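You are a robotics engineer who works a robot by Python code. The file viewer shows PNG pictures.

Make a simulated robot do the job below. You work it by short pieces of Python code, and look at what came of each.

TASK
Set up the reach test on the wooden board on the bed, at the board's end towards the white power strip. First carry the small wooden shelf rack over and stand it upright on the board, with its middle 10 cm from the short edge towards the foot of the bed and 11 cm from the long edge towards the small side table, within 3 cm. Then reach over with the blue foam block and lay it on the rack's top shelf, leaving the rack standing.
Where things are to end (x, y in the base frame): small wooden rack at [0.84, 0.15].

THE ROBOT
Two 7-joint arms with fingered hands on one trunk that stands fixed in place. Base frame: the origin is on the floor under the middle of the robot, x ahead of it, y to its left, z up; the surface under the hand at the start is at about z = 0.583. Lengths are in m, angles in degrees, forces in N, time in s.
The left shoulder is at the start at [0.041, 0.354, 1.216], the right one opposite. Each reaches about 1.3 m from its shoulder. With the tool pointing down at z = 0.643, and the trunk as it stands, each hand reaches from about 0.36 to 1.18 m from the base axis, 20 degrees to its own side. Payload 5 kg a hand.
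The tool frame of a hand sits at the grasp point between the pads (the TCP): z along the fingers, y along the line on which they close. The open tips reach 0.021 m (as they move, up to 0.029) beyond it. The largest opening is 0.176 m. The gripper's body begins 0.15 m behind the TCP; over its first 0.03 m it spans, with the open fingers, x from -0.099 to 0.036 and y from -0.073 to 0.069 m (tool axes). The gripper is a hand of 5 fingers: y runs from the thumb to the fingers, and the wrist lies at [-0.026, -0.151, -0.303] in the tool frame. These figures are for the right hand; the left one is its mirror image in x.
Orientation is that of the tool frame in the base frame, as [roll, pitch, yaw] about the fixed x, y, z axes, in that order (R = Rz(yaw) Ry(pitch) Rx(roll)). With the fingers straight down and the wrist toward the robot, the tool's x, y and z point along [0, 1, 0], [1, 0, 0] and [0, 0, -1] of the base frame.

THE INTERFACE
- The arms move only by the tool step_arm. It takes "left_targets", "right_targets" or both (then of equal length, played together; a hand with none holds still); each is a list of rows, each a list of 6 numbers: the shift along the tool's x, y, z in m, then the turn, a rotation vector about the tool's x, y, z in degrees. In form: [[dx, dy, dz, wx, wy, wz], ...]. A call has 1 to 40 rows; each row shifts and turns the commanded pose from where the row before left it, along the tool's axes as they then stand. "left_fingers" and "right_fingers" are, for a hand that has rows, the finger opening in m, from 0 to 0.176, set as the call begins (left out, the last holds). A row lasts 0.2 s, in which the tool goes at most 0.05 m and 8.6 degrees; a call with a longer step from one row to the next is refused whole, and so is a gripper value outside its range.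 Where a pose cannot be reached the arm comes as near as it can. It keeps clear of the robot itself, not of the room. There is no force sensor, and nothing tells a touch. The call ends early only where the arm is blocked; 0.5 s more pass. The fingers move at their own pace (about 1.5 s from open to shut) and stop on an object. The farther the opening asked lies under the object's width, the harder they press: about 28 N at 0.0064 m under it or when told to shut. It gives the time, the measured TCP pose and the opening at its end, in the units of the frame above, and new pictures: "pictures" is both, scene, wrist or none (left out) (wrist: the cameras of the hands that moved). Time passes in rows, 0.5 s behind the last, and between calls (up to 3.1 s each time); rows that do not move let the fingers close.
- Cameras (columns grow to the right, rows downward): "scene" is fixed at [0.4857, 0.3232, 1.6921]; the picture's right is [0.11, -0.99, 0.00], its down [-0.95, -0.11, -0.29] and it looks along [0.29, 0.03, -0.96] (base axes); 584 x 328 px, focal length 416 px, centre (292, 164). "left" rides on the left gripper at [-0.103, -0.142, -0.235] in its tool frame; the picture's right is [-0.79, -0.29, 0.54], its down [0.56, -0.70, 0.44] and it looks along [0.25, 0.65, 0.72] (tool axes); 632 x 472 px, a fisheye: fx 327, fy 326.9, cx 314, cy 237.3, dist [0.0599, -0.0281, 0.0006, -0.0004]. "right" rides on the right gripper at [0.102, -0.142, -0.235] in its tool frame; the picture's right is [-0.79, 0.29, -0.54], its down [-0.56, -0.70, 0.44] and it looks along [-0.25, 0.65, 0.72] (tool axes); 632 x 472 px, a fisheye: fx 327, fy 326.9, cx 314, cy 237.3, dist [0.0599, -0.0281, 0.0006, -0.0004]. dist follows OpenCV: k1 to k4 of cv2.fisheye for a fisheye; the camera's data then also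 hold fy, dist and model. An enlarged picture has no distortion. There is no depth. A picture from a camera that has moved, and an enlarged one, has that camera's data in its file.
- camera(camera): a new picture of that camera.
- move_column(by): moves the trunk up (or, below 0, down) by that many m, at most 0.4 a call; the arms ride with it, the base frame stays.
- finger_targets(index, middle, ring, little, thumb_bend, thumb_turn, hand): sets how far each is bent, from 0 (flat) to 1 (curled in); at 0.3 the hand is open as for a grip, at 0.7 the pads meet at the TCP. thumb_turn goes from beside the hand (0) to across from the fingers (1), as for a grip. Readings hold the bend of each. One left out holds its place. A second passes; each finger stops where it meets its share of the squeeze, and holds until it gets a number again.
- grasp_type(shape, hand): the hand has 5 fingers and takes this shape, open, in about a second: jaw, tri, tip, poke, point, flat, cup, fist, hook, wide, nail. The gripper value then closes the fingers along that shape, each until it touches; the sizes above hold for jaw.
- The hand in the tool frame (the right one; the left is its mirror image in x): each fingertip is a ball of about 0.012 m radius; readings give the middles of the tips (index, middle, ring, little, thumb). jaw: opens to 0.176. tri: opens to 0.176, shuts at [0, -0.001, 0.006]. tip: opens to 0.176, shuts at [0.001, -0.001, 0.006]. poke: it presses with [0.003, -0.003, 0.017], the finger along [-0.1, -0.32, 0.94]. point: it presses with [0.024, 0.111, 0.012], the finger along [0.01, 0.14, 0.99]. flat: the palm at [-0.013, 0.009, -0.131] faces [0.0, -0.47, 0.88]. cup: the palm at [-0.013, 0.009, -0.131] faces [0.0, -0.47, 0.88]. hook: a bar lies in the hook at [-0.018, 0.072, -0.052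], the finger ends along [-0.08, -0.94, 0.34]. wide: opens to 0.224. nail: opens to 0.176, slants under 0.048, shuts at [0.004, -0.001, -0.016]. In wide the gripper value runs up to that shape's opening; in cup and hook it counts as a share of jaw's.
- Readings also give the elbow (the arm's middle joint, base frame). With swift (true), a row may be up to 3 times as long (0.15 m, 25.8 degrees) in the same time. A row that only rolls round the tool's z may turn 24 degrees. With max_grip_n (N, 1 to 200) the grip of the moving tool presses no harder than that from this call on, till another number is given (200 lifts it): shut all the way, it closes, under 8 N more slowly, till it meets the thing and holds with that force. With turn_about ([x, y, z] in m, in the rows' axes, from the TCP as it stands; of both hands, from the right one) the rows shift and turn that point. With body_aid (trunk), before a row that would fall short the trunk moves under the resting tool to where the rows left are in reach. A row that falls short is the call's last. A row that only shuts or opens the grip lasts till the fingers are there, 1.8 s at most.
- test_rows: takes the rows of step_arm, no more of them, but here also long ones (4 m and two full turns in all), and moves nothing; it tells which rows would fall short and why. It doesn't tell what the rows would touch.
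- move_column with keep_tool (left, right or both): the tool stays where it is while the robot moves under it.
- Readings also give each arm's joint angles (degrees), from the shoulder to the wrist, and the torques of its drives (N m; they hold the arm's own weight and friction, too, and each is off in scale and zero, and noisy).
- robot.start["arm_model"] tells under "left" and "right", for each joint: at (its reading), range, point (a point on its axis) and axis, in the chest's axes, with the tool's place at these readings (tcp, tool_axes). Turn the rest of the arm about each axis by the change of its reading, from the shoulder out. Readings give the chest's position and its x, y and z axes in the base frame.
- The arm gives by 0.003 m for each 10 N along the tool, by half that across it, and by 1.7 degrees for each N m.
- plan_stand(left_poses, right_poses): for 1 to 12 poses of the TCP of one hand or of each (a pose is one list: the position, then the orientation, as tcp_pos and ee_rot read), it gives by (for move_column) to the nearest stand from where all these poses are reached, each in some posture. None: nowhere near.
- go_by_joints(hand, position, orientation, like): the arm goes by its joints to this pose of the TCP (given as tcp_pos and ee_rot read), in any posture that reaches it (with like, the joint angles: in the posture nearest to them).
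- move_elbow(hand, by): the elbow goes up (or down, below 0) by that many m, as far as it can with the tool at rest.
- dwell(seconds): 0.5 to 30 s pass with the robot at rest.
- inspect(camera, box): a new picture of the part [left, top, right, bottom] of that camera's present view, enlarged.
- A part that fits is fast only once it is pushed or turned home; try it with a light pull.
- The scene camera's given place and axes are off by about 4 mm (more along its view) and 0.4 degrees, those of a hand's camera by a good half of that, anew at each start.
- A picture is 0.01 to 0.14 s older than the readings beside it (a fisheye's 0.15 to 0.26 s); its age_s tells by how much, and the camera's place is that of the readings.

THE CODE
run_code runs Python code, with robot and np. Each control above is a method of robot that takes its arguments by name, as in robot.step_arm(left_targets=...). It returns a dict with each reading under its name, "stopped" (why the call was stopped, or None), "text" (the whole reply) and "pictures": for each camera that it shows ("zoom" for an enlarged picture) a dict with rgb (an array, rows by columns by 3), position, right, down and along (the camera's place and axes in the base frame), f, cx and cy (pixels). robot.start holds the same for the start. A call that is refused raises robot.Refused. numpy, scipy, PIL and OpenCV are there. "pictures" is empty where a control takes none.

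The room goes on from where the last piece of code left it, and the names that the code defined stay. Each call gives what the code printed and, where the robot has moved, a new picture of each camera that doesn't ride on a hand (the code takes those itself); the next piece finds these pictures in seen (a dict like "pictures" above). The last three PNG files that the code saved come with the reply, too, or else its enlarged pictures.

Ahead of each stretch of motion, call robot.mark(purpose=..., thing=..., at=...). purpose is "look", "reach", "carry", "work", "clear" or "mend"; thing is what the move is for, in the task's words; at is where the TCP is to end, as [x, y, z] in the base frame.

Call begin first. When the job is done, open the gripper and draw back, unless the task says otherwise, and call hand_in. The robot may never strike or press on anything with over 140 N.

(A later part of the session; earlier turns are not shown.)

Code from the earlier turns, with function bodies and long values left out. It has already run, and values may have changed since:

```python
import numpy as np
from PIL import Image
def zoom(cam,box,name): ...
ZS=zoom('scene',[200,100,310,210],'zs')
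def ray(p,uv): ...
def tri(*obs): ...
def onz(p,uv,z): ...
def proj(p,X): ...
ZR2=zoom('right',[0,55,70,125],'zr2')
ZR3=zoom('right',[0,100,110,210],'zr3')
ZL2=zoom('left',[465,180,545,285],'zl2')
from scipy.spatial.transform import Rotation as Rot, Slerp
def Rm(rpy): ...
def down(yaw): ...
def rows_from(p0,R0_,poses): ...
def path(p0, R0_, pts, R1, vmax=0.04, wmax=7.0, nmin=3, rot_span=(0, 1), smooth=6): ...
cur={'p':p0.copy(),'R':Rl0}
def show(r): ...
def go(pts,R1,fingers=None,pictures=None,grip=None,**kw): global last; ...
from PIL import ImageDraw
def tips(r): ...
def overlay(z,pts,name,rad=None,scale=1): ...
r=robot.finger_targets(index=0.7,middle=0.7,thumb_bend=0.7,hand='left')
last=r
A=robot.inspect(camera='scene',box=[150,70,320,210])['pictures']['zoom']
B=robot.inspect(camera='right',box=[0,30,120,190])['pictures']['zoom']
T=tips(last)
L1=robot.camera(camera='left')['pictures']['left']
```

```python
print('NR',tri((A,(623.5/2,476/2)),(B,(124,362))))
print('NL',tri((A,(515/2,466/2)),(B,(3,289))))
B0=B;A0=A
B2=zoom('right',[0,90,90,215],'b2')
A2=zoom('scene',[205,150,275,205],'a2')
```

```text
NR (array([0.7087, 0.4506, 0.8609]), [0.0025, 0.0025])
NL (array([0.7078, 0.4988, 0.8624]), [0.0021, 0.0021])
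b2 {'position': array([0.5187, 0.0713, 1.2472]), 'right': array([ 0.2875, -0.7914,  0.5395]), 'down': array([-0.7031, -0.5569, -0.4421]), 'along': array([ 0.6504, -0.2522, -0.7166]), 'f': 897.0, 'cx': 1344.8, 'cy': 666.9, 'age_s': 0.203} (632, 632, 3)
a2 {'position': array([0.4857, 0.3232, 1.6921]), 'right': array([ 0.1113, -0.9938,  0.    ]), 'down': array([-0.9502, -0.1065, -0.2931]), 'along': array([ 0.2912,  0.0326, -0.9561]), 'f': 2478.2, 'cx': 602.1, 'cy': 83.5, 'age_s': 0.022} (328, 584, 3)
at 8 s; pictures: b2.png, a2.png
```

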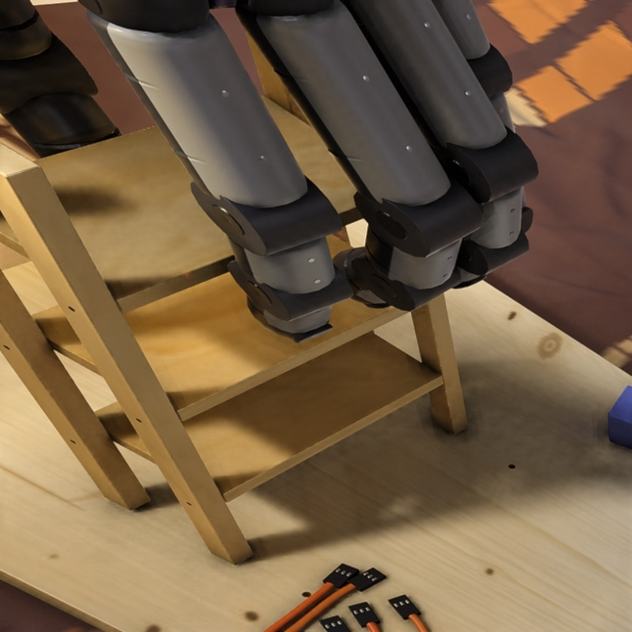

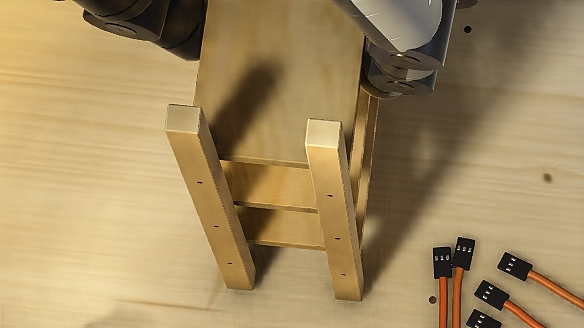

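```python
robot.mark(purpose='carry',thing='small wooden shelf rack',at=[0.838,0.16,0.787])
Rc=Rot.from_rotvec([-3,0,0],degrees=True)*down(1.3)
r=go([[0.7715,0.488,0.84]],Rc,vmax=0.02,rot_span=(0.15,1))
A=zoom('scene',[200,140,280,205],'a')
B=zoom('right',[0,50,110,205],'b')
```

```text
4 rows
stopped None
clock 8.9
left_tcp_pos [0.7728, 0.4884, 0.8409]
left_ee_rot [177.0, 0.0, 1.0]
left_grip_width 0.0505
left_bend [0.51, 0.55, 0.45, 0.45, 0.68, 1.0]
left_fingertips [[-0.0136, 0.0483, 0.0124], [0.0201, 0.04, 0.0128], [0.0481, 0.0696, 0.0], [0.0736, 0.072, -0.0216], [0.0015, -0.0148, 0.0041]]
left_joint angles [56.1, 46.9, -31.0, 76.7, 96.0, -96.6, -69.7]
left_joint torques [62.69, 21.85, 28.38, 16.5, 5.18, 1.74, -0.31]
left_elbow [0.3387, 0.7043, 1.0198]
right_tcp_pos [0.6621, -0.0319, 1.0114]
chest position [0.0377, 0.0002, 1.216]
a {'position': array([0.4857, 0.3232, 1.6921]), 'right': array([ 0.1113, -0.9938,  0.    ]), 'down': array([-0.9502, -0.1065, -0.2931]), 'along': array([ 0.2912,  0.0326, -0.9561]), 'f': 2096.9, 'cx': 554.4, 'cy': 121.1, 'age_s': 0.025} (328, 584, 3)
b {'position': array([0.5189, 0.0713, 1.247 ]), 'right': array([ 0.2874, -0.7914,  0.5395]), 'down': array([-0.7033, -0.5568, -0.442 ]), 'along': array([ 0.6503, -0.2524, -0.7166]), 'f': 689.7, 'cx': 1118.1, 'cy': 687.9, 'age_s': 0.207} (632, 632, 3)
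at 9 s; pictures: scene, a.png, b.png
```

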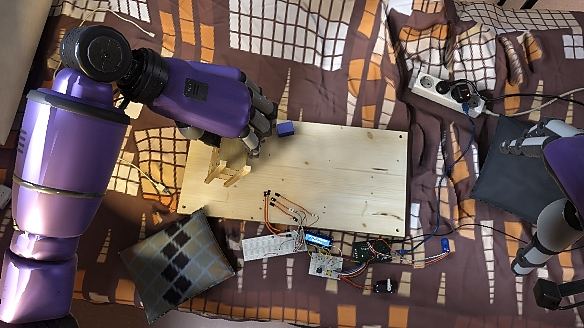

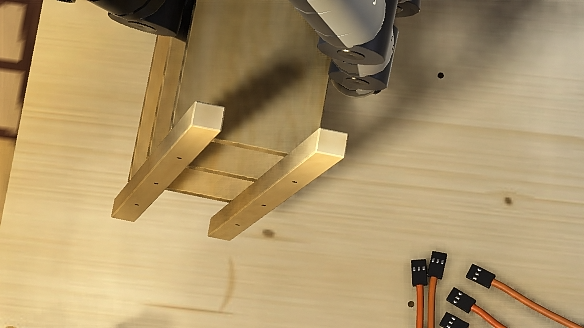

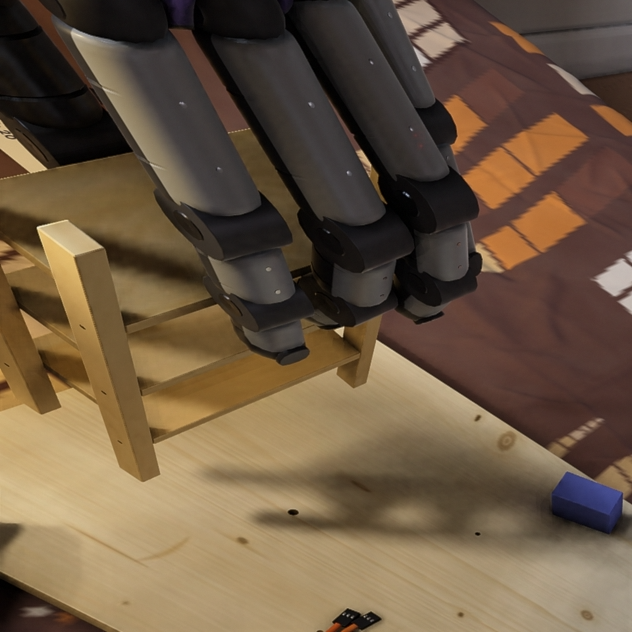

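```python
from scipy.optimize import least_squares
H=0.267;hx=0.066;hy=0.0245;hw=0.006
def corner(post,cx_,cy_,top):
    sx=1 if post[0]=='F' else -1; sy=1 if post[1]=='L' else -1
    return np.array([sx*hx+cx_*hw,sy*hy+cy_*hw,H if top else 0])
def fit(obs,x0):
    def res(x):
        R=Rot.from_euler('xyz',x[3:],degrees=True)
        return np.concatenate([(proj(p,x[:3]+R.apply(m))-np.array(uv))/p['f']*((x[:3]-p['position'])@p['along'])*1000 for p,m,uv in obs])
    s=least_squares(res,x0,x_scale=[.01,.01,.01,1,1,1]);print('pose',s.x,'rms mm',np.sqrt(np.mean(s.fun**2)));return s.x
obs=[(A,corner('NL',1,1,1),(196,101)),(A,corner('NL',1,-1,1),(224,106)),(A,corner('NL',-1,-1,1),(221,130)),(A,corner('NL',-1,1,1),(193,125)),
(A,corner('NR',1,1,1),(320,128)),(A,corner('NR',1,-1,1),(348,133)),(A,corner('NR',-1,-1,1),(344,157)),(A,corner('NR',-1,1,1),(316,151)),
(A,corner('NL',-1,1,0),(111,217)),(A,corner('NL',-1,-1,0),(134,222)),(A,corner('NR',-1,1,0),(208,236)),(A,corner('NR',-1,-1,0),(231,241)),
(B,corner('NR',-1,1,1),(37,227)),(B,corner('NR',1,1,1),(66,220)),(B,corner('NR',1,-1,1),(105,249)),(B,corner('NR',-1,-1,1),(76,256)),
(B,corner('NR',-1,-1,0),(141,481)),(B,corner('NR',1,-1,0),(160,475)),(B,corner('NR',-1,1,0),(120,464)),
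(B,corner('NL',-1,-1,0),(41,413)),(B,corner('NL',1,-1,0),(60,407)),
(B,corner('FR',-1,-1,0),(354,387)),(B,corner('FR',1,-1,0),(368,382)),(B,corner('FR',-1,1,0),(337,374))]
x=fit(obs,np.array([0.774,0.53,0.65,15,0,0.]))
def edges():
    E=[]
    def box(lo,hi):
        for a in range(3):
            b,c=[k for k in range(3) if k!=a]
            for u in (lo[b],hi[b]):
                for v in (lo[c],hi[c]):
                    p=np.zeros(3);q=np.zeros(3);p[a]=lo[a];q[a]=hi[a];p[b]=q[b]=u;p[c]=q[c]=v;E.append((p,q))
    for sx in(-1,1):
        for sy in(-1,1): box([sx*hx-hw,sy*hy-hw,0],[sx*hx+hw,sy*hy+hw,H])
    box([-0.06,-0.03,0.1945],[0.06,0.03,0.2005])
    return E
def draw(z,x,name,scale=1):
    im=Image.fromarray(z['rgb']);im=im.resize((im.width*scale,im.height*scale),Image.LANCZOS);d=ImageDraw.Draw(im)
    R=Rot.from_euler('xyz',x[3:],degrees=True)
    for p,q in edges(): d.line([*(proj(z,x[:3]+R.apply(p))*scale),*(proj(z,x[:3]+R.apply(q))*scale)],fill=(255,0,0))
    for X in tips(last):
        u,v=proj(z,X)*scale; rr=scale*0.012*z['f']/((X-z['position'])@z['along']);d.ellipse([u-rr,v-rr,u+rr,v+rr],outline=(0,255,0))
    im.save(name)
Rk=Rot.from_euler('xyz',x[3:],degrees=True)
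print('tips in rack frame',Rk.inv().apply(tips(last)-x[:3]))
draw(B,x,'b.png')
A3=robot.inspect(camera='scene',box=[160,110,300,200])['pictures']['zoom'];draw(A3,x,'a.png',2)
L1=robot.camera(camera='left')['pictures']['left'];Image.fromarray(L1['rgb']).save('l.png')
```

```text
pose [ 0.7898  0.5519  0.6685 21.0563 -3.7027 -0.9078] rms mm 3.7432063444175165
tips in rack frame [[-0.0174 -0.0466  0.1937]
 [ 0.0159 -0.0389  0.1876]
 [ 0.0457 -0.0605  0.2092]
 [ 0.0726 -0.0537  0.228 ]
 [-0.0041  0.0146  0.1746]]
at 9 s; pictures: b.png, a.png, l.png
```

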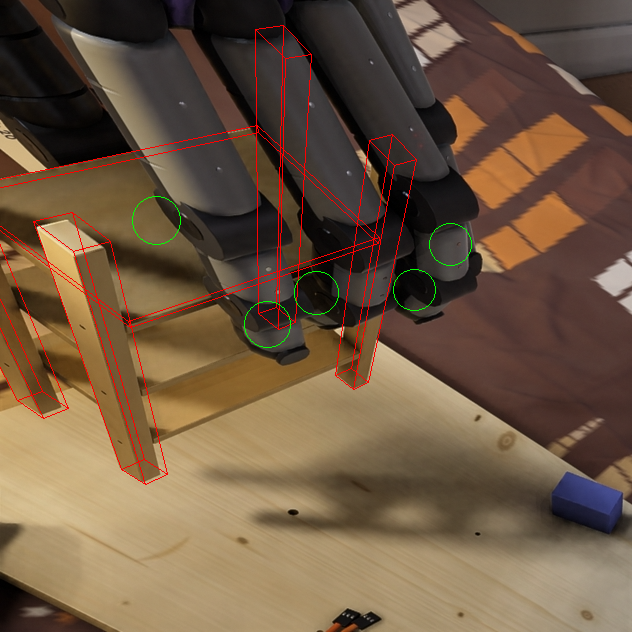

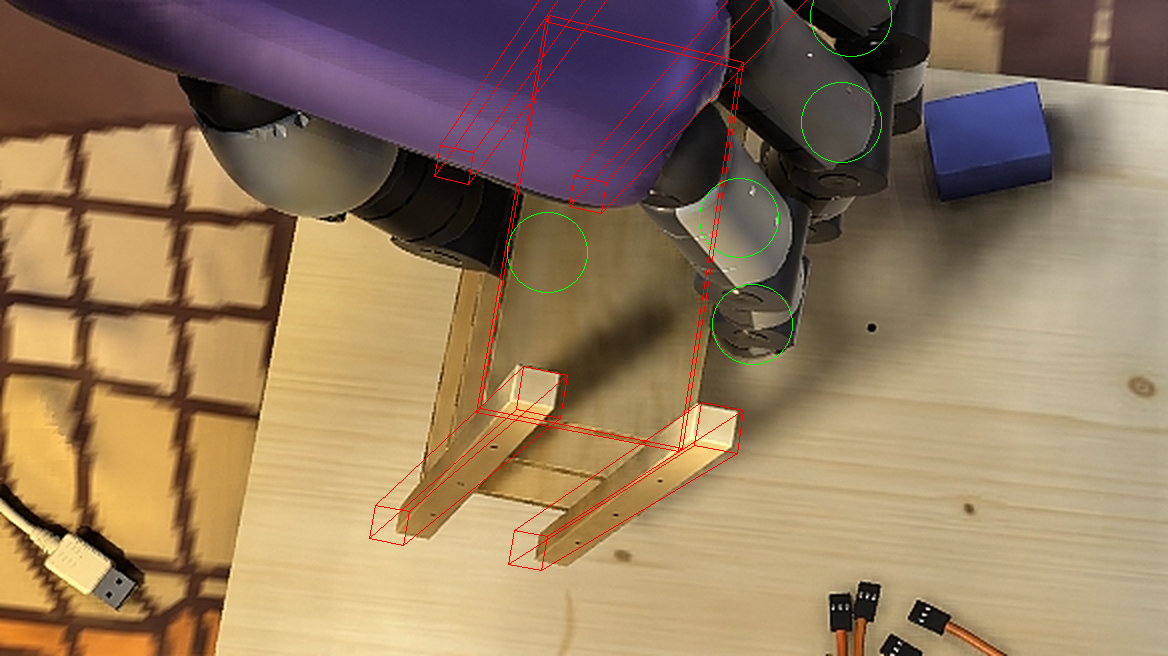

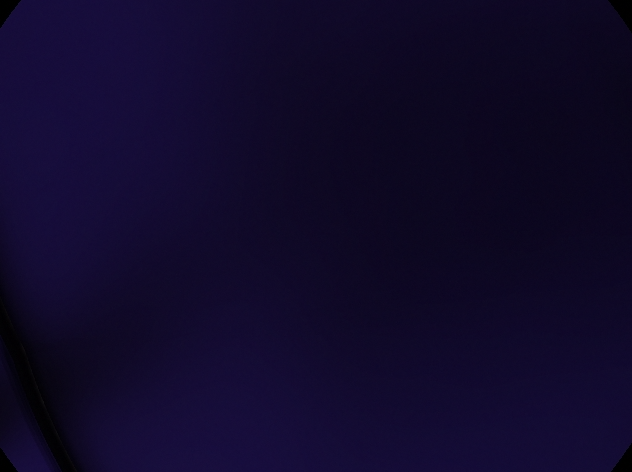

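```python
rr=robot.camera(camera='scene');print(rr['text'])
A=zoom('scene',[200,140,280,205],'a')
B=zoom('right',[0,50,110,205],'b')
```

```text
taken
a {'position': array([0.4857, 0.3232, 1.6921]), 'right': array([ 0.1113, -0.9938,  0.    ]), 'down': array([-0.9502, -0.1065, -0.2931]), 'along': array([ 0.2912,  0.0326, -0.9561]), 'f': 2096.9, 'cx': 554.4, 'cy': 121.1, 'age_s': 0.025} (328, 584, 3)
b {'position': array([0.5189, 0.0713, 1.247 ]), 'right': array([ 0.2874, -0.7914,  0.5395]), 'down': array([-0.7033, -0.5568, -0.442 ]), 'along': array([ 0.6503, -0.2524, -0.7166]), 'f': 689.7, 'cx': 1118.1, 'cy': 687.9, 'age_s': 0.207} (632, 632, 3)
at 9 s; pictures: a.png, b.png
```

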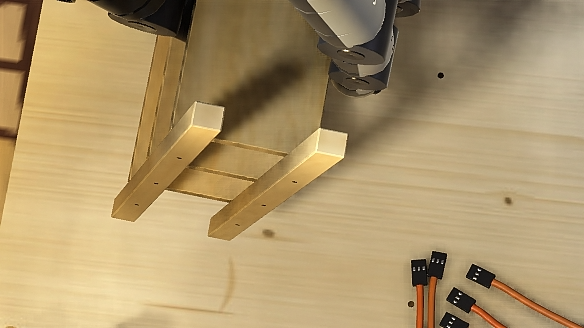

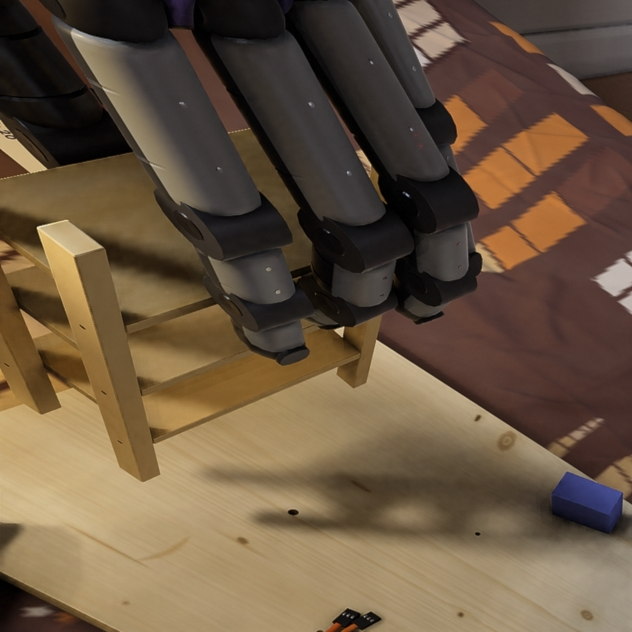

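```python
xa=fit([o for o in obs[:12]],x); xb=fit([o for o in obs[12:]],x)
for p,m,uv in obs:
    R=Rot.from_euler('xyz',x[3:],degrees=True);print(m,uv,proj(p,x[:3]+R.apply(m))-uv)
print(tri((A,(231,241)),(B,(141,481))),tri((A,(134,222)),(B,(41,413))),tri((A,(344,157)),(B,(76,256))),tri((A,(316,151)),(B,(37,227))))
```

```text
pose [ 0.7944  0.5433  0.6601 18.9438 -3.7012 -2.1454] rms mm 1.0325856513413707
pose [ 0.7891  0.5513  0.6718 22.0177 -3.9445 -1.6599] rms mm 1.79906552541242
[-0.06    0.0305  0.267 ] (196, 101) [3.704  1.1727]
[-0.06    0.0185  0.267 ] (224, 106) [6.2363 2.3716]
[-0.072   0.0185  0.267 ] (221, 130) [4.1798 8.4484]
[-0.072   0.0305  0.267 ] (193, 125) [1.5195 7.3699]
[-0.06   -0.0185  0.267 ] (320, 128) [ 2.6084 -0.8743]
[-0.06   -0.0305  0.267 ] (348, 133) [4.0065 0.0943]
[-0.072  -0.0305  0.267 ] (344, 157) [3.4509 5.689 ]
[-0.072  -0.0185  0.267 ] (316, 151) [1.9333 5.8371]
[-0.072   0.0305  0.    ] (111, 217) [-18.2438   4.6262]
[-0.072   0.0185  0.    ] (134, 222) [-17.3843   3.9636]
[-0.072  -0.0185  0.    ] (208, 236) [-18.8839   3.1434]
[-0.072  -0.0305  0.    ] (231, 241) [-18.71     2.3562]
[-0.072  -0.0185  0.267 ] (37, 227) [-3.424  -5.5021]
[-0.06   -0.0185  0.267 ] (66, 220) [ 6.0914 -7.8114]
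[-0.06   -0.0305  0.267 ] (105, 249) [ 5.2348 -7.0757]
[-0.072  -0.0305  0.267 ] (76, 256) [-2.4371 -4.1826]
[-0.072  -0.0305  0.    ] (141, 481) [4.26   3.7039]
[-0.06   -0.0305  0.    ] (160, 475) [ 7.2278 -0.3185]
[-0.072  -0.0185  0.    ] (120, 464) [1.4717 5.1196]
[-0.072   0.0185  0.    ] (41, 413) [2.8277 5.253 ]
[-0.06    0.0185  0.    ] (60, 407) [8.8024 1.7948]
[ 0.06   -0.0305  0.    ] (354, 387) [-0.8537  2.8599]
[ 0.072  -0.0305  0.    ] (368, 382) [0.9204 0.6633]
[ 0.06   -0.0185  0.    ] (337, 374) [-1.5316  1.5978]
(array([0.7139, 0.5117, 0.6737]), [0.0018, 0.0018]) (array([0.715 , 0.5579, 0.6887]), [0.0015, 0.0015]) (array([0.7029, 0.4313, 0.8973]), [0.001, 0.001]) (array([0.7027, 0.442 , 0.9017]), [0.0011, 0.0011])
at 9 s; pictures: none, as the robot has not moved
```

```python
# bundle: rack dims + small camera corrections, from the start pictures
O0=[('s',ZS,'FL',1,1,1,(186,28)),('s',ZS,'FL',1,-1,1,(201.5,29)),('s',ZS,'FL',-1,-1,1,(200,41.5)),('s',ZS,'FL',-1,1,1,(184.5,40.5)),
('s',ZS,'FR',1,1,1,(253,33)),('s',ZS,'FR',1,-1,1,(268,34)),('s',ZS,'FR',-1,-1,1,(267,46.5)),('s',ZS,'FR',-1,1,1,(251.5,45.5)),
('s',ZS,'NL',1,1,1,(161,200.5)),('s',ZS,'NL',1,-1,1,(177,202)),('s',ZS,'NL',-1,-1,1,(175,215)),('s',ZS,'NL',-1,1,1,(159,214)),
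('s',ZS,'NR',1,1,1,(229.5,206)),('s',ZS,'NR',1,-1,1,(246,207)),('s',ZS,'NR',-1,-1,1,(244.5,220.5)),('s',ZS,'NR',-1,1,1,(228,219.5)),
('s',ZS,'NL',-1,1,0,(215.5,294)),('s',ZS,'NL',-1,-1,0,(228,295)),('s',ZS,'NR',-1,1,0,(268,299)),('s',ZS,'NR',-1,-1,0,(281,300)),
('l',ZL2,'NR',1,1,1,(334,77)),('l',ZL2,'NR',1,-1,1,(382,47)),('l',ZL2,'NR',-1,-1,1,(413,70)),('l',ZL2,'NR',-1,1,1,(365,101)),
('l',ZL2,'NL',1,1,1,(144,200)),('l',ZL2,'NL',1,-1,1,(188,171)),('l',ZL2,'NL',-1,-1,1,(215,195)),('l',ZL2,'NL',-1,1,1,(171,224)),
('l',ZL2,'NR',-1,1,0,(401,519)),('l',ZL2,'NR',-1,-1,0,(434,502)),('l',ZL2,'NR',1,1,0,(380,500)),
('l',ZL2,'NL',-1,1,0,(269,595)),('l',ZL2,'NL',-1,-1,0,(299,577)),('l',ZL2,'NL',1,1,0,(250,575)),('l',ZL2,'FL',-1,1,0,(36,338)),
('r',ZR2,'NR',-1,1,1,(19,393)),('r',ZR2,'NR',1,1,1,(53,384)),('r',ZR2,'NR',1,-1,1,(97,407)),('r',ZR2,'NR',-1,-1,1,(63,419)),
('r',ZR2,'FR',-1,1,1,(439,288)),('r',ZR2,'FR',1,1,1,(461,282)),('r',ZR2,'FR',1,-1,1,(492,302)),('r',ZR2,'FR',-1,-1,1,(470,309)),
('r',ZR2,'FL',-1,1,1,(303,197)),('r',ZR2,'FL',1,1,1,(328,192)),('r',ZR2,'FL',1,-1,1,(360,213)),('r',ZR2,'FL',-1,-1,1,(336,219)),
('r',ZR3,'NR',-1,-1,0,(196,526)),('r',ZR3,'NR',1,-1,0,(214,519)),('r',ZR3,'NL',-1,-1,0,(101,478)),('r',ZR3,'NL',1,-1,0,(120,471)),
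('r',ZR3,'FR',-1,-1,0,(395,407)),('r',ZR3,'FR',1,-1,0,(408,402))]
def adj(p,c):
    q=dict(p);M=np.array([p['right'],p['down'],p['along']]).T
    M2=M@Rot.from_rotvec(c[3:],degrees=True).as_matrix()
    q['position']=p['position']+M@c[:3];q['right'],q['down'],q['along']=M2.T;return q
def cornerD(D,post,a,b,top):
    sx=1 if post[0]=='F' else -1; sy=1 if post[1]=='L' else -1
    return np.array([sx*D[1]+a*D[3],sy*D[2]+b*D[4],D[0] if top else 0])
def resB(v):
    pos=v[:3];R=Rot.from_euler('z',v[3],degrees=True);D=v[4:9];C={'s':v[9:15],'l':v[15:21],'r':v[21:27]}
    out=[]
    for c,p,post,a,b,t,uv in O0:
        X=pos+R.apply(cornerD(D,post,a,b,t));q=adj(p,C[c])
        out+=list((proj(q,X)-uv)/p['f']*((X-p['position'])@p['along'])*1000/0.6)
    for c,k in (('s',1),('l',.6),('r',.6)): out+=list(C[c][:3]/(0.003*k))+list(C[c][3:]/(0.3*k))
    return np.array(out)
v0=np.r_[0.774,0.49,0.589,1.3,H,hx,hy,hw,hw,np.zeros(18)]
s=least_squares(resB,v0,x_scale=np.r_[[.01]*3,1,[.01]*5,([.01]*3+[1]*3)*3]);v=s.x
print(v[:9],v[9:].reshape(3,6),np.sqrt(np.mean(s.fun[:-18]**2))*0.6)
D=v[4:9];CAL={'s':v[9:15],'l':v[15:21],'r':v[21:27]}
H,hx,hy=D[:3]
def corner(post,a,b,t): return cornerD(D,post,a,b,t)
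keys=[('NL',1,1,1),('NL',1,-1,1),('NL',-1,-1,1),('NL',-1,1,1),('NR',1,1,1),('NR',1,-1,1),('NR',-1,-1,1),('NR',-1,1,1),('NL',-1,1,0),('NL',-1,-1,0),('NR',-1,1,0),('NR',-1,-1,0),('NR',-1,1,1),('NR',1,1,1),('NR',1,-1,1),('NR',-1,-1,1),('NR',-1,-1,0),('NR',1,-1,0),('NR',-1,1,0),('NL',-1,-1,0),('NL',1,-1,0),('FR',-1,-1,0),('FR',1,-1,0),('FR',-1,1,0)]
obs2=[(adj(o[0],CAL['s' if i<12 else 'r']),corner(*k),o[2]) for i,(o,k) in enumerate(zip(obs,keys))]
x=fit(obs2,x);xa=fit(obs2[:12],x);xb=fit(obs2[12:],x)
```

```text
[0.7736 0.4905 0.5902 1.2081 0.2668 0.0661 0.0244 0.0047 0.0058] [[ 0.0007  0.0015  0.0017 -0.1076 -0.065   0.2912]
 [-0.0006 -0.0003  0.0012  0.0526 -0.091  -0.0872]
 [ 0.0006  0.0003 -0.0014  0.1345  0.0981 -0.1343]] 0.3275792699820077
pose [ 0.7881  0.551   0.6688 20.9452 -3.7943 -0.7468] rms mm 2.9522077283695074
pose [ 0.7889  0.5415  0.6675 18.9962 -3.4205 -2.3706] rms mm 0.33469841804884487
pose [ 0.7873  0.5486  0.6747 21.9518 -4.0304 -1.5518] rms mm 0.5446810467108273
at 9 s; pictures: none, as the robot has not moved
```

```python
r=robot.dwell(seconds=0.6);last=r;show(r)
A=zoom('scene',[200,140,280,205],'a')
B=zoom('right',[0,50,110,205],'b')
```

```text
stopped None
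clock 9.6
left_tcp_pos [0.7717, 0.4886, 0.8408]
left_ee_rot [177.2, 0.0, 1.1]
left_grip_width 0.0419
left_bend [0.5, 0.56, 0.45, 0.45, 0.72, 1.0]
left_fingertips [[-0.0132, 0.0496, 0.0129], [0.0212, 0.0395, 0.0125], [0.0481, 0.0696, 0.0], [0.0736, 0.072, -0.0216], [0.0002, -0.006, 0.0008]]
left_joint angles [56.1, 47.0, -31.0, 76.8, 96.0, -96.6, -69.6]
left_joint torques [62.2, 21.38, 28.55, 15.88, 5.08, 1.72, -0.35]
left_elbow [0.336, 0.7079, 1.0198]
right_tcp_pos [0.662, -0.0318, 1.0116]
chest position [0.0376, 0.0003, 1.2161]
a {'position': array([0.4857, 0.3232, 1.6921]), 'right': array([ 0.1113, -0.9938,  0.    ]), 'down': array([-0.9502, -0.1065, -0.2931]), 'along': array([ 0.2912,  0.0326, -0.9561]), 'f': 2096.9, 'cx': 554.4, 'cy': 121.1, 'age_s': 0.027} (328, 584, 3)
b {'position': array([0.5188, 0.0713, 1.2472]), 'right': array([ 0.2876, -0.7914,  0.5395]), 'down': array([-0.7032, -0.5569, -0.4421]), 'along': array([ 0.6503, -0.2522, -0.7166]), 'f': 689.7, 'cx': 1118.1, 'cy': 687.9, 'age_s': 0.208} (632, 632, 3)
at 10 s; pictures: scene, a.png, b.png
```

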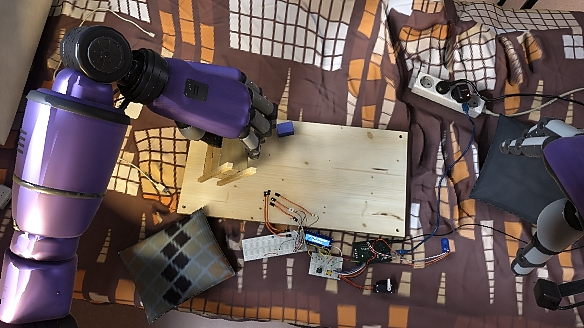

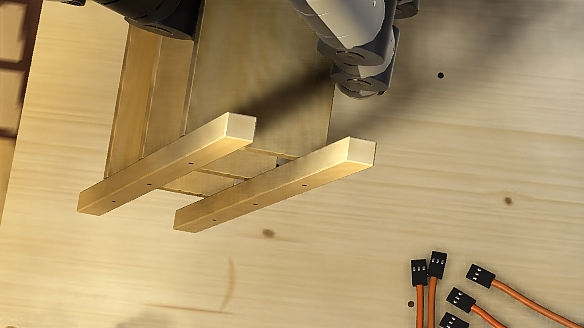

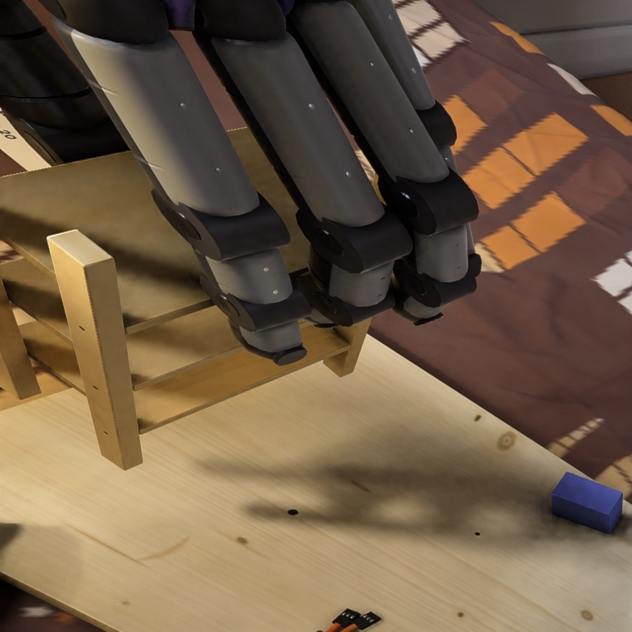

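```python
uv=[(228,112),(256,117),(253,140),(225,135),(351,137),(377,142),(373,166),(347,160),(77,211),(99,215),(173,228),(195,233),(47,237),(77,229),(113,258),(83,266),(124,470),(143,463),(101,454),(21,401),(40,394),(341,377),(354,371),(323,363)]
Aa=adj(A,CAL['s']);Ba=adj(B,CAL['r'])
obs2=[(Aa if i<12 else Ba,corner(*k),u) for i,(u,k) in enumerate(zip(uv,keys))]
x=fit(obs2,x);xa=fit(obs2[:12],x);xb=fit(obs2[12:],x)
Rk=Rot.from_euler('xyz',x[3:],degrees=True)
print('tips in rack frame',Rk.inv().apply(tips(last)-x[:3]))
B2=zoom('right',[0,60,70,130],'b2')
A2=zoom('scene',[165,105,285,190],'a2')
```

```text
pose [ 0.7865  0.5551  0.6815 24.7921 -4.0538 -1.764 ] rms mm 1.204122052487834
pose [ 0.7871  0.5577  0.6842 25.3569 -4.4582 -0.9803] rms mm 0.3261006305930302
pose [ 0.7869  0.5571  0.678  24.4376 -4.1289 -1.3738] rms mm 0.4261037347564435
tips in rack frame [[-0.0129 -0.0439  0.1856]
 [ 0.0209 -0.0342  0.1784]
 [ 0.0501 -0.0547  0.201 ]
 [ 0.0771 -0.0464  0.219 ]
 [-0.0017  0.0112  0.1696]]
b2 {'position': array([0.5188, 0.0713, 1.2472]), 'right': array([ 0.2876, -0.7914,  0.5395]), 'down': array([-0.7032, -0.5569, -0.4421]), 'along': array([ 0.6503, -0.2522, -0.7166]), 'f': 965.6, 'cx': 1530.8, 'cy': 946.1, 'age_s': 0.208} (632, 632, 3)
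a2 {'position': array([0.4857, 0.3232, 1.6921]), 'right': array([ 0.1113, -0.9938,  0.    ]), 'down': array([-0.9502, -0.1065, -0.2931]), 'along': array([ 0.2912,  0.0326, -0.9561]), 'f': 1603.5, 'cx': 550.5, 'cy': 227.7, 'age_s': 0.027} (328, 584, 3)
at 10 s; pictures: b2.png, a2.png
```

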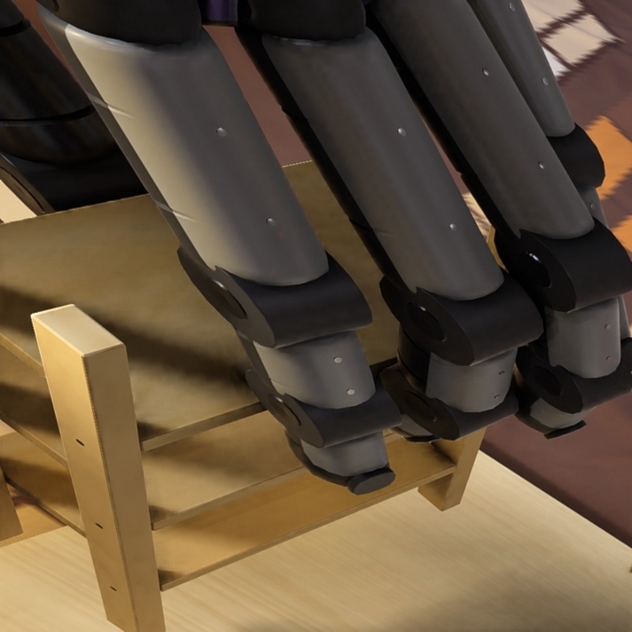

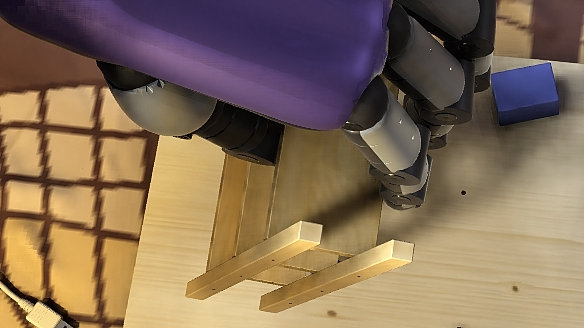

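```python
def hand_for(x,r,pos,yaw=0.):
    Rk=Rot.from_euler('xyz',x[3:],degrees=True);Rt=Rot.from_euler('z',yaw,degrees=True)
    dR=Rt*Rk.inv()
    return np.array(pos)+dR.apply(np.array(r['left_tcp_pos'])-x[:3]), dR*Rm(r['left_ee_rot'])
pt,Rt=hand_for(x,last,[0.841,0.148,0.615],0.)
print(pt,Rt.as_euler('xyz',degrees=True))
cur['p']=np.array(last['left_tcp_pos']);cur['R']=Rm(last['left_ee_rot'])
pts=[[pt[0]-0.012,pt[1]+0.06,0.83],pt]
rows=path(cur['p'],cur['R'],pts,Rt,vmax=0.028,wmax=3.5,rot_span=(0,0.75))
t=robot.test_rows(left_targets=rows);print(t['text'])
if 'every row is in reach' in t['text']:
    robot.mark(purpose='carry',thing='small wooden shelf rack',at=[float(a) for a in pt])
    r=go(pts,Rt,vmax=0.028,wmax=3.5,rot_span=(0,0.75))
    A=zoom('scene',[310,120,420,200],'a')
    R1=robot.camera(camera='right')['pictures']['right'];Image.fromarray(R1['rgb']).save('r.png')
    L1=robot.camera(camera='left')['pictures']['left'];Image.fromarray(L1['rgb']).save('l.png')
```

```text
[0.8395 0.1543 0.7881] [152.5479   4.8789   0.9059]
every row is in reach
left fingertips at the last pose, as now bent (base frame): [[0.828, 0.104, 0.802], [0.862, 0.114, 0.795], [0.891, 0.094, 0.817], [0.919, 0.102, 0.836], [0.839, 0.158, 0.786]]
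17 rows
stopped None
clock 13.4
left_tcp_pos [0.8403, 0.1534, 0.7911]
left_ee_rot [152.4, 5.0, 0.9]
left_grip_width 0.043
left_bend [0.52, 0.57, 0.45, 0.45, 0.7, 1.0]
left_fingertips [[-0.0131, 0.044, 0.0127], [0.0217, 0.036, 0.012], [0.0481, 0.0696, 0.0], [0.0736, 0.072, -0.0216], [0.0014, -0.0113, 0.0036]]
left_joint angles [54.4, 22.6, -31.4, 63.7, 100.4, -82.3, -68.6]
left_joint torques [68.67, 6.52, 22.21, 23.77, 6.45, 1.57, -0.23]
left_elbow [0.4171, 0.5302, 0.9357]
right_tcp_pos [0.662, -0.032, 1.0116]
chest position [0.0395, 0.0002, 1.2159]
a {'position': array([0.4857, 0.3232, 1.6921]), 'right': array([ 0.1113, -0.9938,  0.    ]), 'down': array([-0.9502, -0.1065, -0.2931]), 'along': array([ 0.2912,  0.0326, -0.9561]), 'f': 1703.8, 'cx': -7.3, 'cy': 180.4, 'age_s': 0.028} (328, 584, 3)
at 14 s; pictures: scene, a.png, r.png, l.png
```

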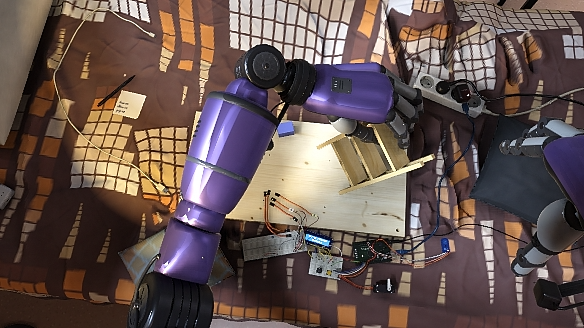

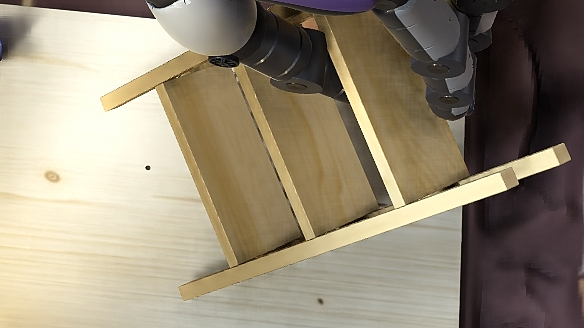

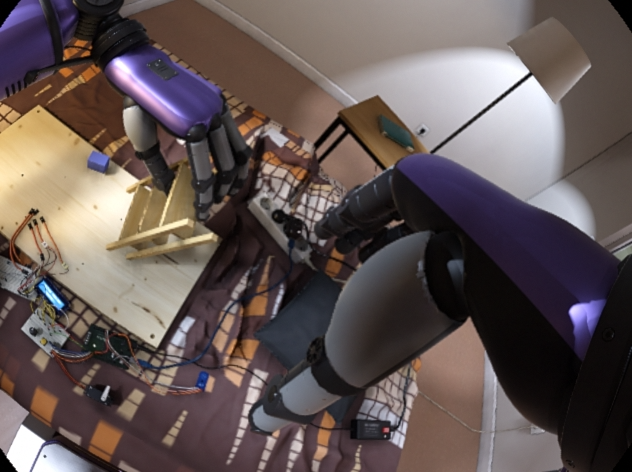

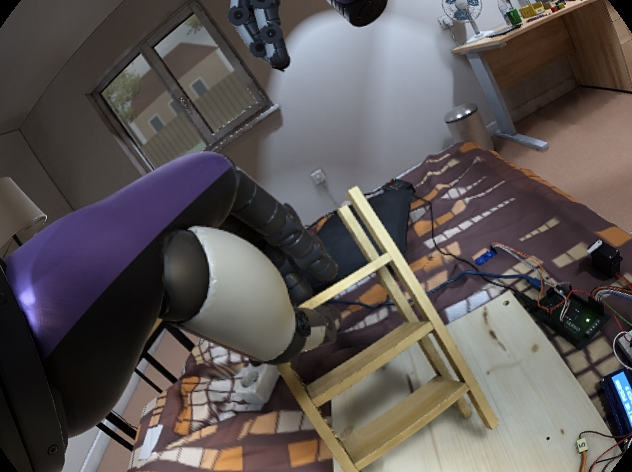

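```python
B=zoom('right',[95,140,245,280],'b')
C=zoom('left',[260,170,520,472],'c')
A2=zoom('scene',[305,100,445,205],'a2')
```

```text
b {'position': array([0.5187, 0.0712, 1.2472]), 'right': array([ 0.2878, -0.7915,  0.5393]), 'down': array([-0.7032, -0.5569, -0.442 ]), 'along': array([ 0.6501, -0.2521, -0.7168]), 'f': 1087.3, 'cx': 864.5, 'cy': 425.8, 'age_s': 0.209} (632, 632, 3)
c {'position': array([0.7453, 0.3869, 0.9412]), 'right': array([-0.84  , -0.0088, -0.5425]), 'down': array([ 0.487 ,  0.4285, -0.7611]), 'along': array([ 0.2391, -0.9035, -0.3556]), 'f': 511.3, 'cx': 141.7, 'cy': 120.4, 'age_s': 0.167} (632, 632, 3)
a2 {'position': array([0.4857, 0.3232, 1.6921]), 'right': array([ 0.1113, -0.9938,  0.    ]), 'down': array([-0.9502, -0.1065, -0.2931]), 'along': array([ 0.2912,  0.0326, -0.9561]), 'f': 1298.1, 'cx': 32.7, 'cy': 199.9, 'age_s': 0.028} (328, 584, 3)
at 14 s; pictures: b.png, c.png, a2.png
```

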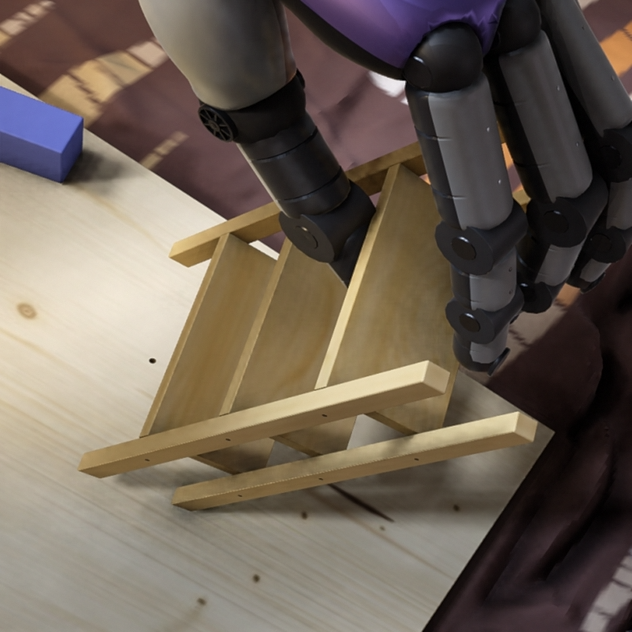

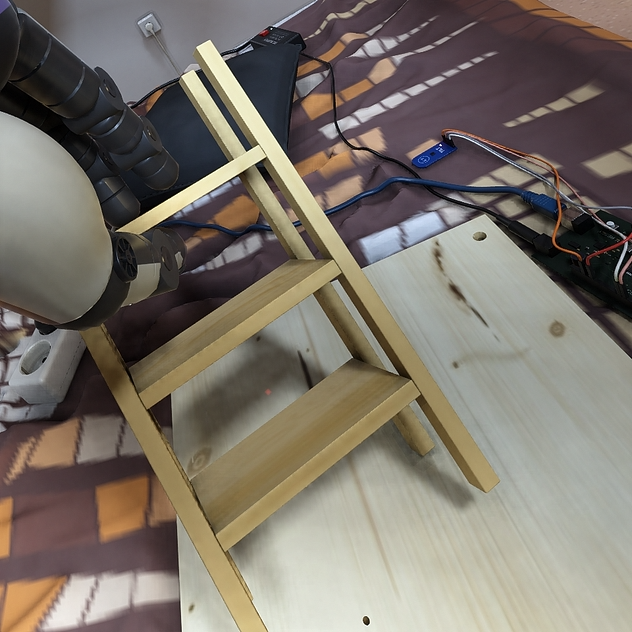

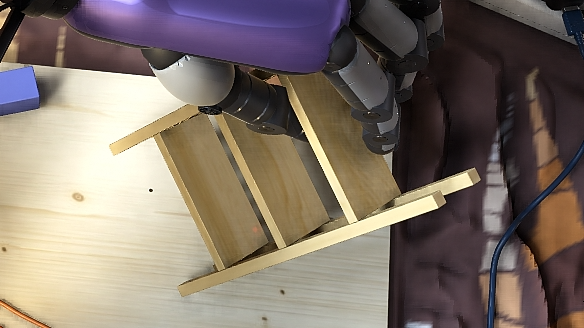

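```python
Aa=adj(A,CAL['s']);Ba=adj(B,CAL['r']);Ca=adj(C,CAL['l'])
oA=[(Aa,corner(*k),u) for k,u in [(('NL',1,1,1),(500,171)),(('NL',1,-1,1),(512,167)),(('NL',-1,-1,1),(519,183)),(('NL',-1,1,1),(507,189)),(('NR',1,1,1),(553,147)),(('NR',1,-1,1),(564,143)),(('NR',-1,-1,1),(571,159)),(('NR',-1,1,1),(560,164)),(('NL',1,1,0),(178,286)),(('NL',-1,1,0),(183,301)),(('FL',1,1,0),(100,97)),(('FL',-1,1,0),(105,112))]]
oB=[(Ba,corner(*k),u) for k,u in [(('NL',1,1,1),(429,360)),(('NL',1,-1,1),(449,373)),(('NL',-1,-1,1),(444,394)),(('NL',-1,1,1),(423,381)),(('NR',1,1,1),(519,411)),(('NR',1,-1,1),(538,422)),(('NR',-1,-1,1),(534,442)),(('NR',-1,1,1),(515,431)),(('NL',1,1,0),(83,453)),(('NL',-1,1,0),(78,470)),(('NL',-1,-1,0),(101,478)),(('NR',1,1,0),(175,488)),(('NR',-1,1,0),(171,503)),(('NR',-1,-1,0),(191,510)),(('FL',1,1,0),(174,243)),(('FL',-1,1,0),(168,256)),(('FL',-1,-1,0),(187,267))]]
oC=[(Ca,corner(*k),u) for k,u in [(('NL',1,1,1),(195,47)),(('NL',-1,1,1),(209,39)),(('NL',1,1,0),(486,493)),(('NL',-1,1,0),(501,481)),(('NR',1,1,0),(423,456)),(('NR',-1,1,0),(434,447))]]
x=fit(oA+oB+oC,np.array([0.83,0.22,0.65,30,0,10.]));xa=fit(oA,x);xb=fit(oB,x)
Rk=Rot.from_euler('xyz',x[3:],degrees=True)
print('tips in rack frame',Rk.inv().apply(tips(last)-x[:3]))
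for po in ('NL','NR','FL','FR'): print(po,x[:3]+Rk.apply(corner(po,0,0,0)))
print('com',x[:3]+Rk.apply([0,0,0.13]),'left edge',x[:3]+Rk.apply([0,0.03,0.195]),'right edge',x[:3]+Rk.apply([0,-0.03,0.195]))
print(tips(last))
draw(Ba,x,'b.png');draw(Ca,x,'c.png')
```

```text
pose [ 0.8203  0.2363  0.6244 28.1304 -8.8696 22.5118] rms mm 6.158256929860241
pose [  0.8171   0.2415   0.6201  30.6718 -12.0996  28.6751] rms mm 0.37281780162364225
pose [ 0.8273  0.2364  0.6136 27.4759 -7.8297 19.5959] rms mm 0.38620561166550627
tips in rack frame [[-0.0134 -0.0217  0.217 ]
 [ 0.0199 -0.0322  0.2097]
 [ 0.041  -0.0515  0.2436]
 [ 0.0716 -0.0475  0.2567]
 [ 0.0149  0.0067  0.1753]]
NL [0.7501 0.2306 0.6256]
NR [0.7699 0.1921 0.6028]
FL [0.8707 0.2805 0.646 ]
FR [0.8905 0.2421 0.6232]
com [0.8274 0.1729 0.7377] left edge [0.8189 0.1648 0.8083] right edge [0.8432 0.1176 0.7804]
[[0.8288 0.1083 0.8013]
 [0.863  0.1163 0.7952]
 [0.892  0.0925 0.819 ]
 [0.919  0.1008 0.837 ]
 [0.8408 0.1618 0.7826]]
at 14 s; pictures: b.png, c.png
```

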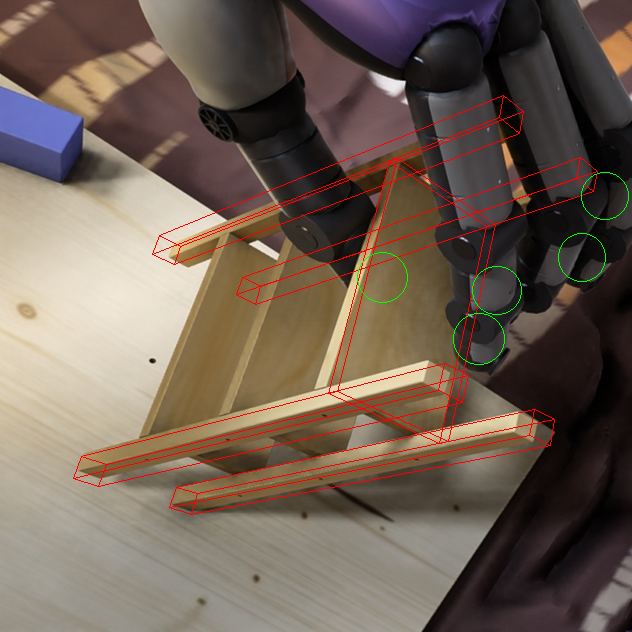

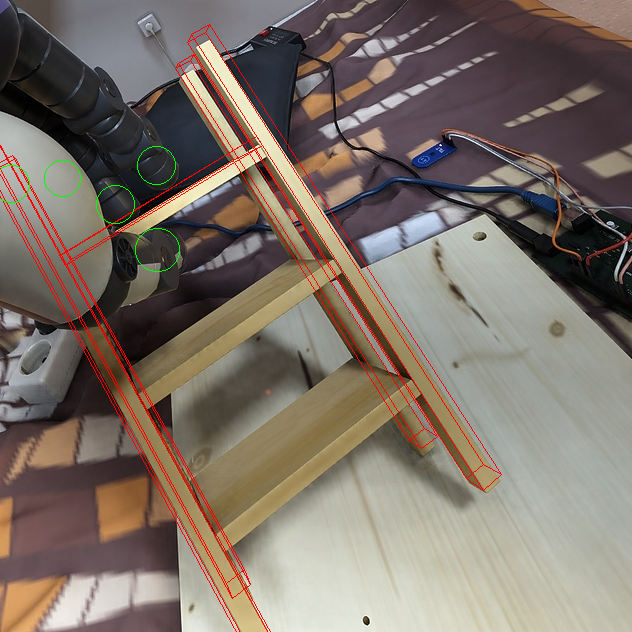

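```python
robot.mark(purpose='mend',thing='small wooden shelf rack',at=[0.84,0.153,0.791])
r=robot.finger_targets(index=0.55,middle=0.585,hand='left');last=r;show(r)
A=zoom('scene',[305,100,445,205],'a')
B=zoom('right',[95,140,245,280],'b')
C=zoom('left',[260,170,520,472],'c')
```

```text
stopped None
clock 14.9
left_tcp_pos [0.8392, 0.154, 0.7901]
left_ee_rot [152.4, 4.9, 0.9]
left_grip_width 0.0473
left_bend [0.49, 0.58, 0.45, 0.45, 0.71, 1.0]
left_fingertips [[-0.0107, 0.0554, 0.0108], [0.0192, 0.0393, 0.0072], [0.0481, 0.0696, 0.0], [0.0736, 0.072, -0.0216], [0.0008, -0.0061, 0.0009]]
left_joint angles [54.2, 22.6, -31.3, 63.9, 100.3, -82.2, -68.6]
left_joint torques [70.86, 6.64, 22.23, 24.49, 6.62, 1.83, -0.28]
left_elbow [0.4161, 0.5304, 0.9332]
right_tcp_pos [0.6619, -0.0319, 1.0116]
chest position [0.0394, 0.0002, 1.2158]
a {'position': array([0.4857, 0.3232, 1.6921]), 'right': array([ 0.1113, -0.9938,  0.    ]), 'down': array([-0.9502, -0.1065, -0.2931]), 'along': array([ 0.2912,  0.0326, -0.9561]), 'f': 1298.1, 'cx': 32.7, 'cy': 199.9, 'age_s': 0.045} (328, 584, 3)
b {'position': array([0.5187, 0.0712, 1.2472]), 'right': array([ 0.2875, -0.7915,  0.5394]), 'down': array([-0.7031, -0.5568, -0.4422]), 'along': array([ 0.6504, -0.2522, -0.7166]), 'f': 1087.3, 'cx': 864.5, 'cy': 425.8, 'age_s': 0.193} (632, 632, 3)
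c {'position': array([0.7458, 0.3868, 0.9413]), 'right': array([-0.8403, -0.008 , -0.5421]), 'down': array([ 0.487 ,  0.4283, -0.7613]), 'along': array([ 0.2382, -0.9036, -0.356 ]), 'f': 511.3, 'cx': 141.7, 'cy': 120.4, 'age_s': 0.184} (632, 632, 3)
at 15 s; pictures: scene, a.png, b.png, c.png
```

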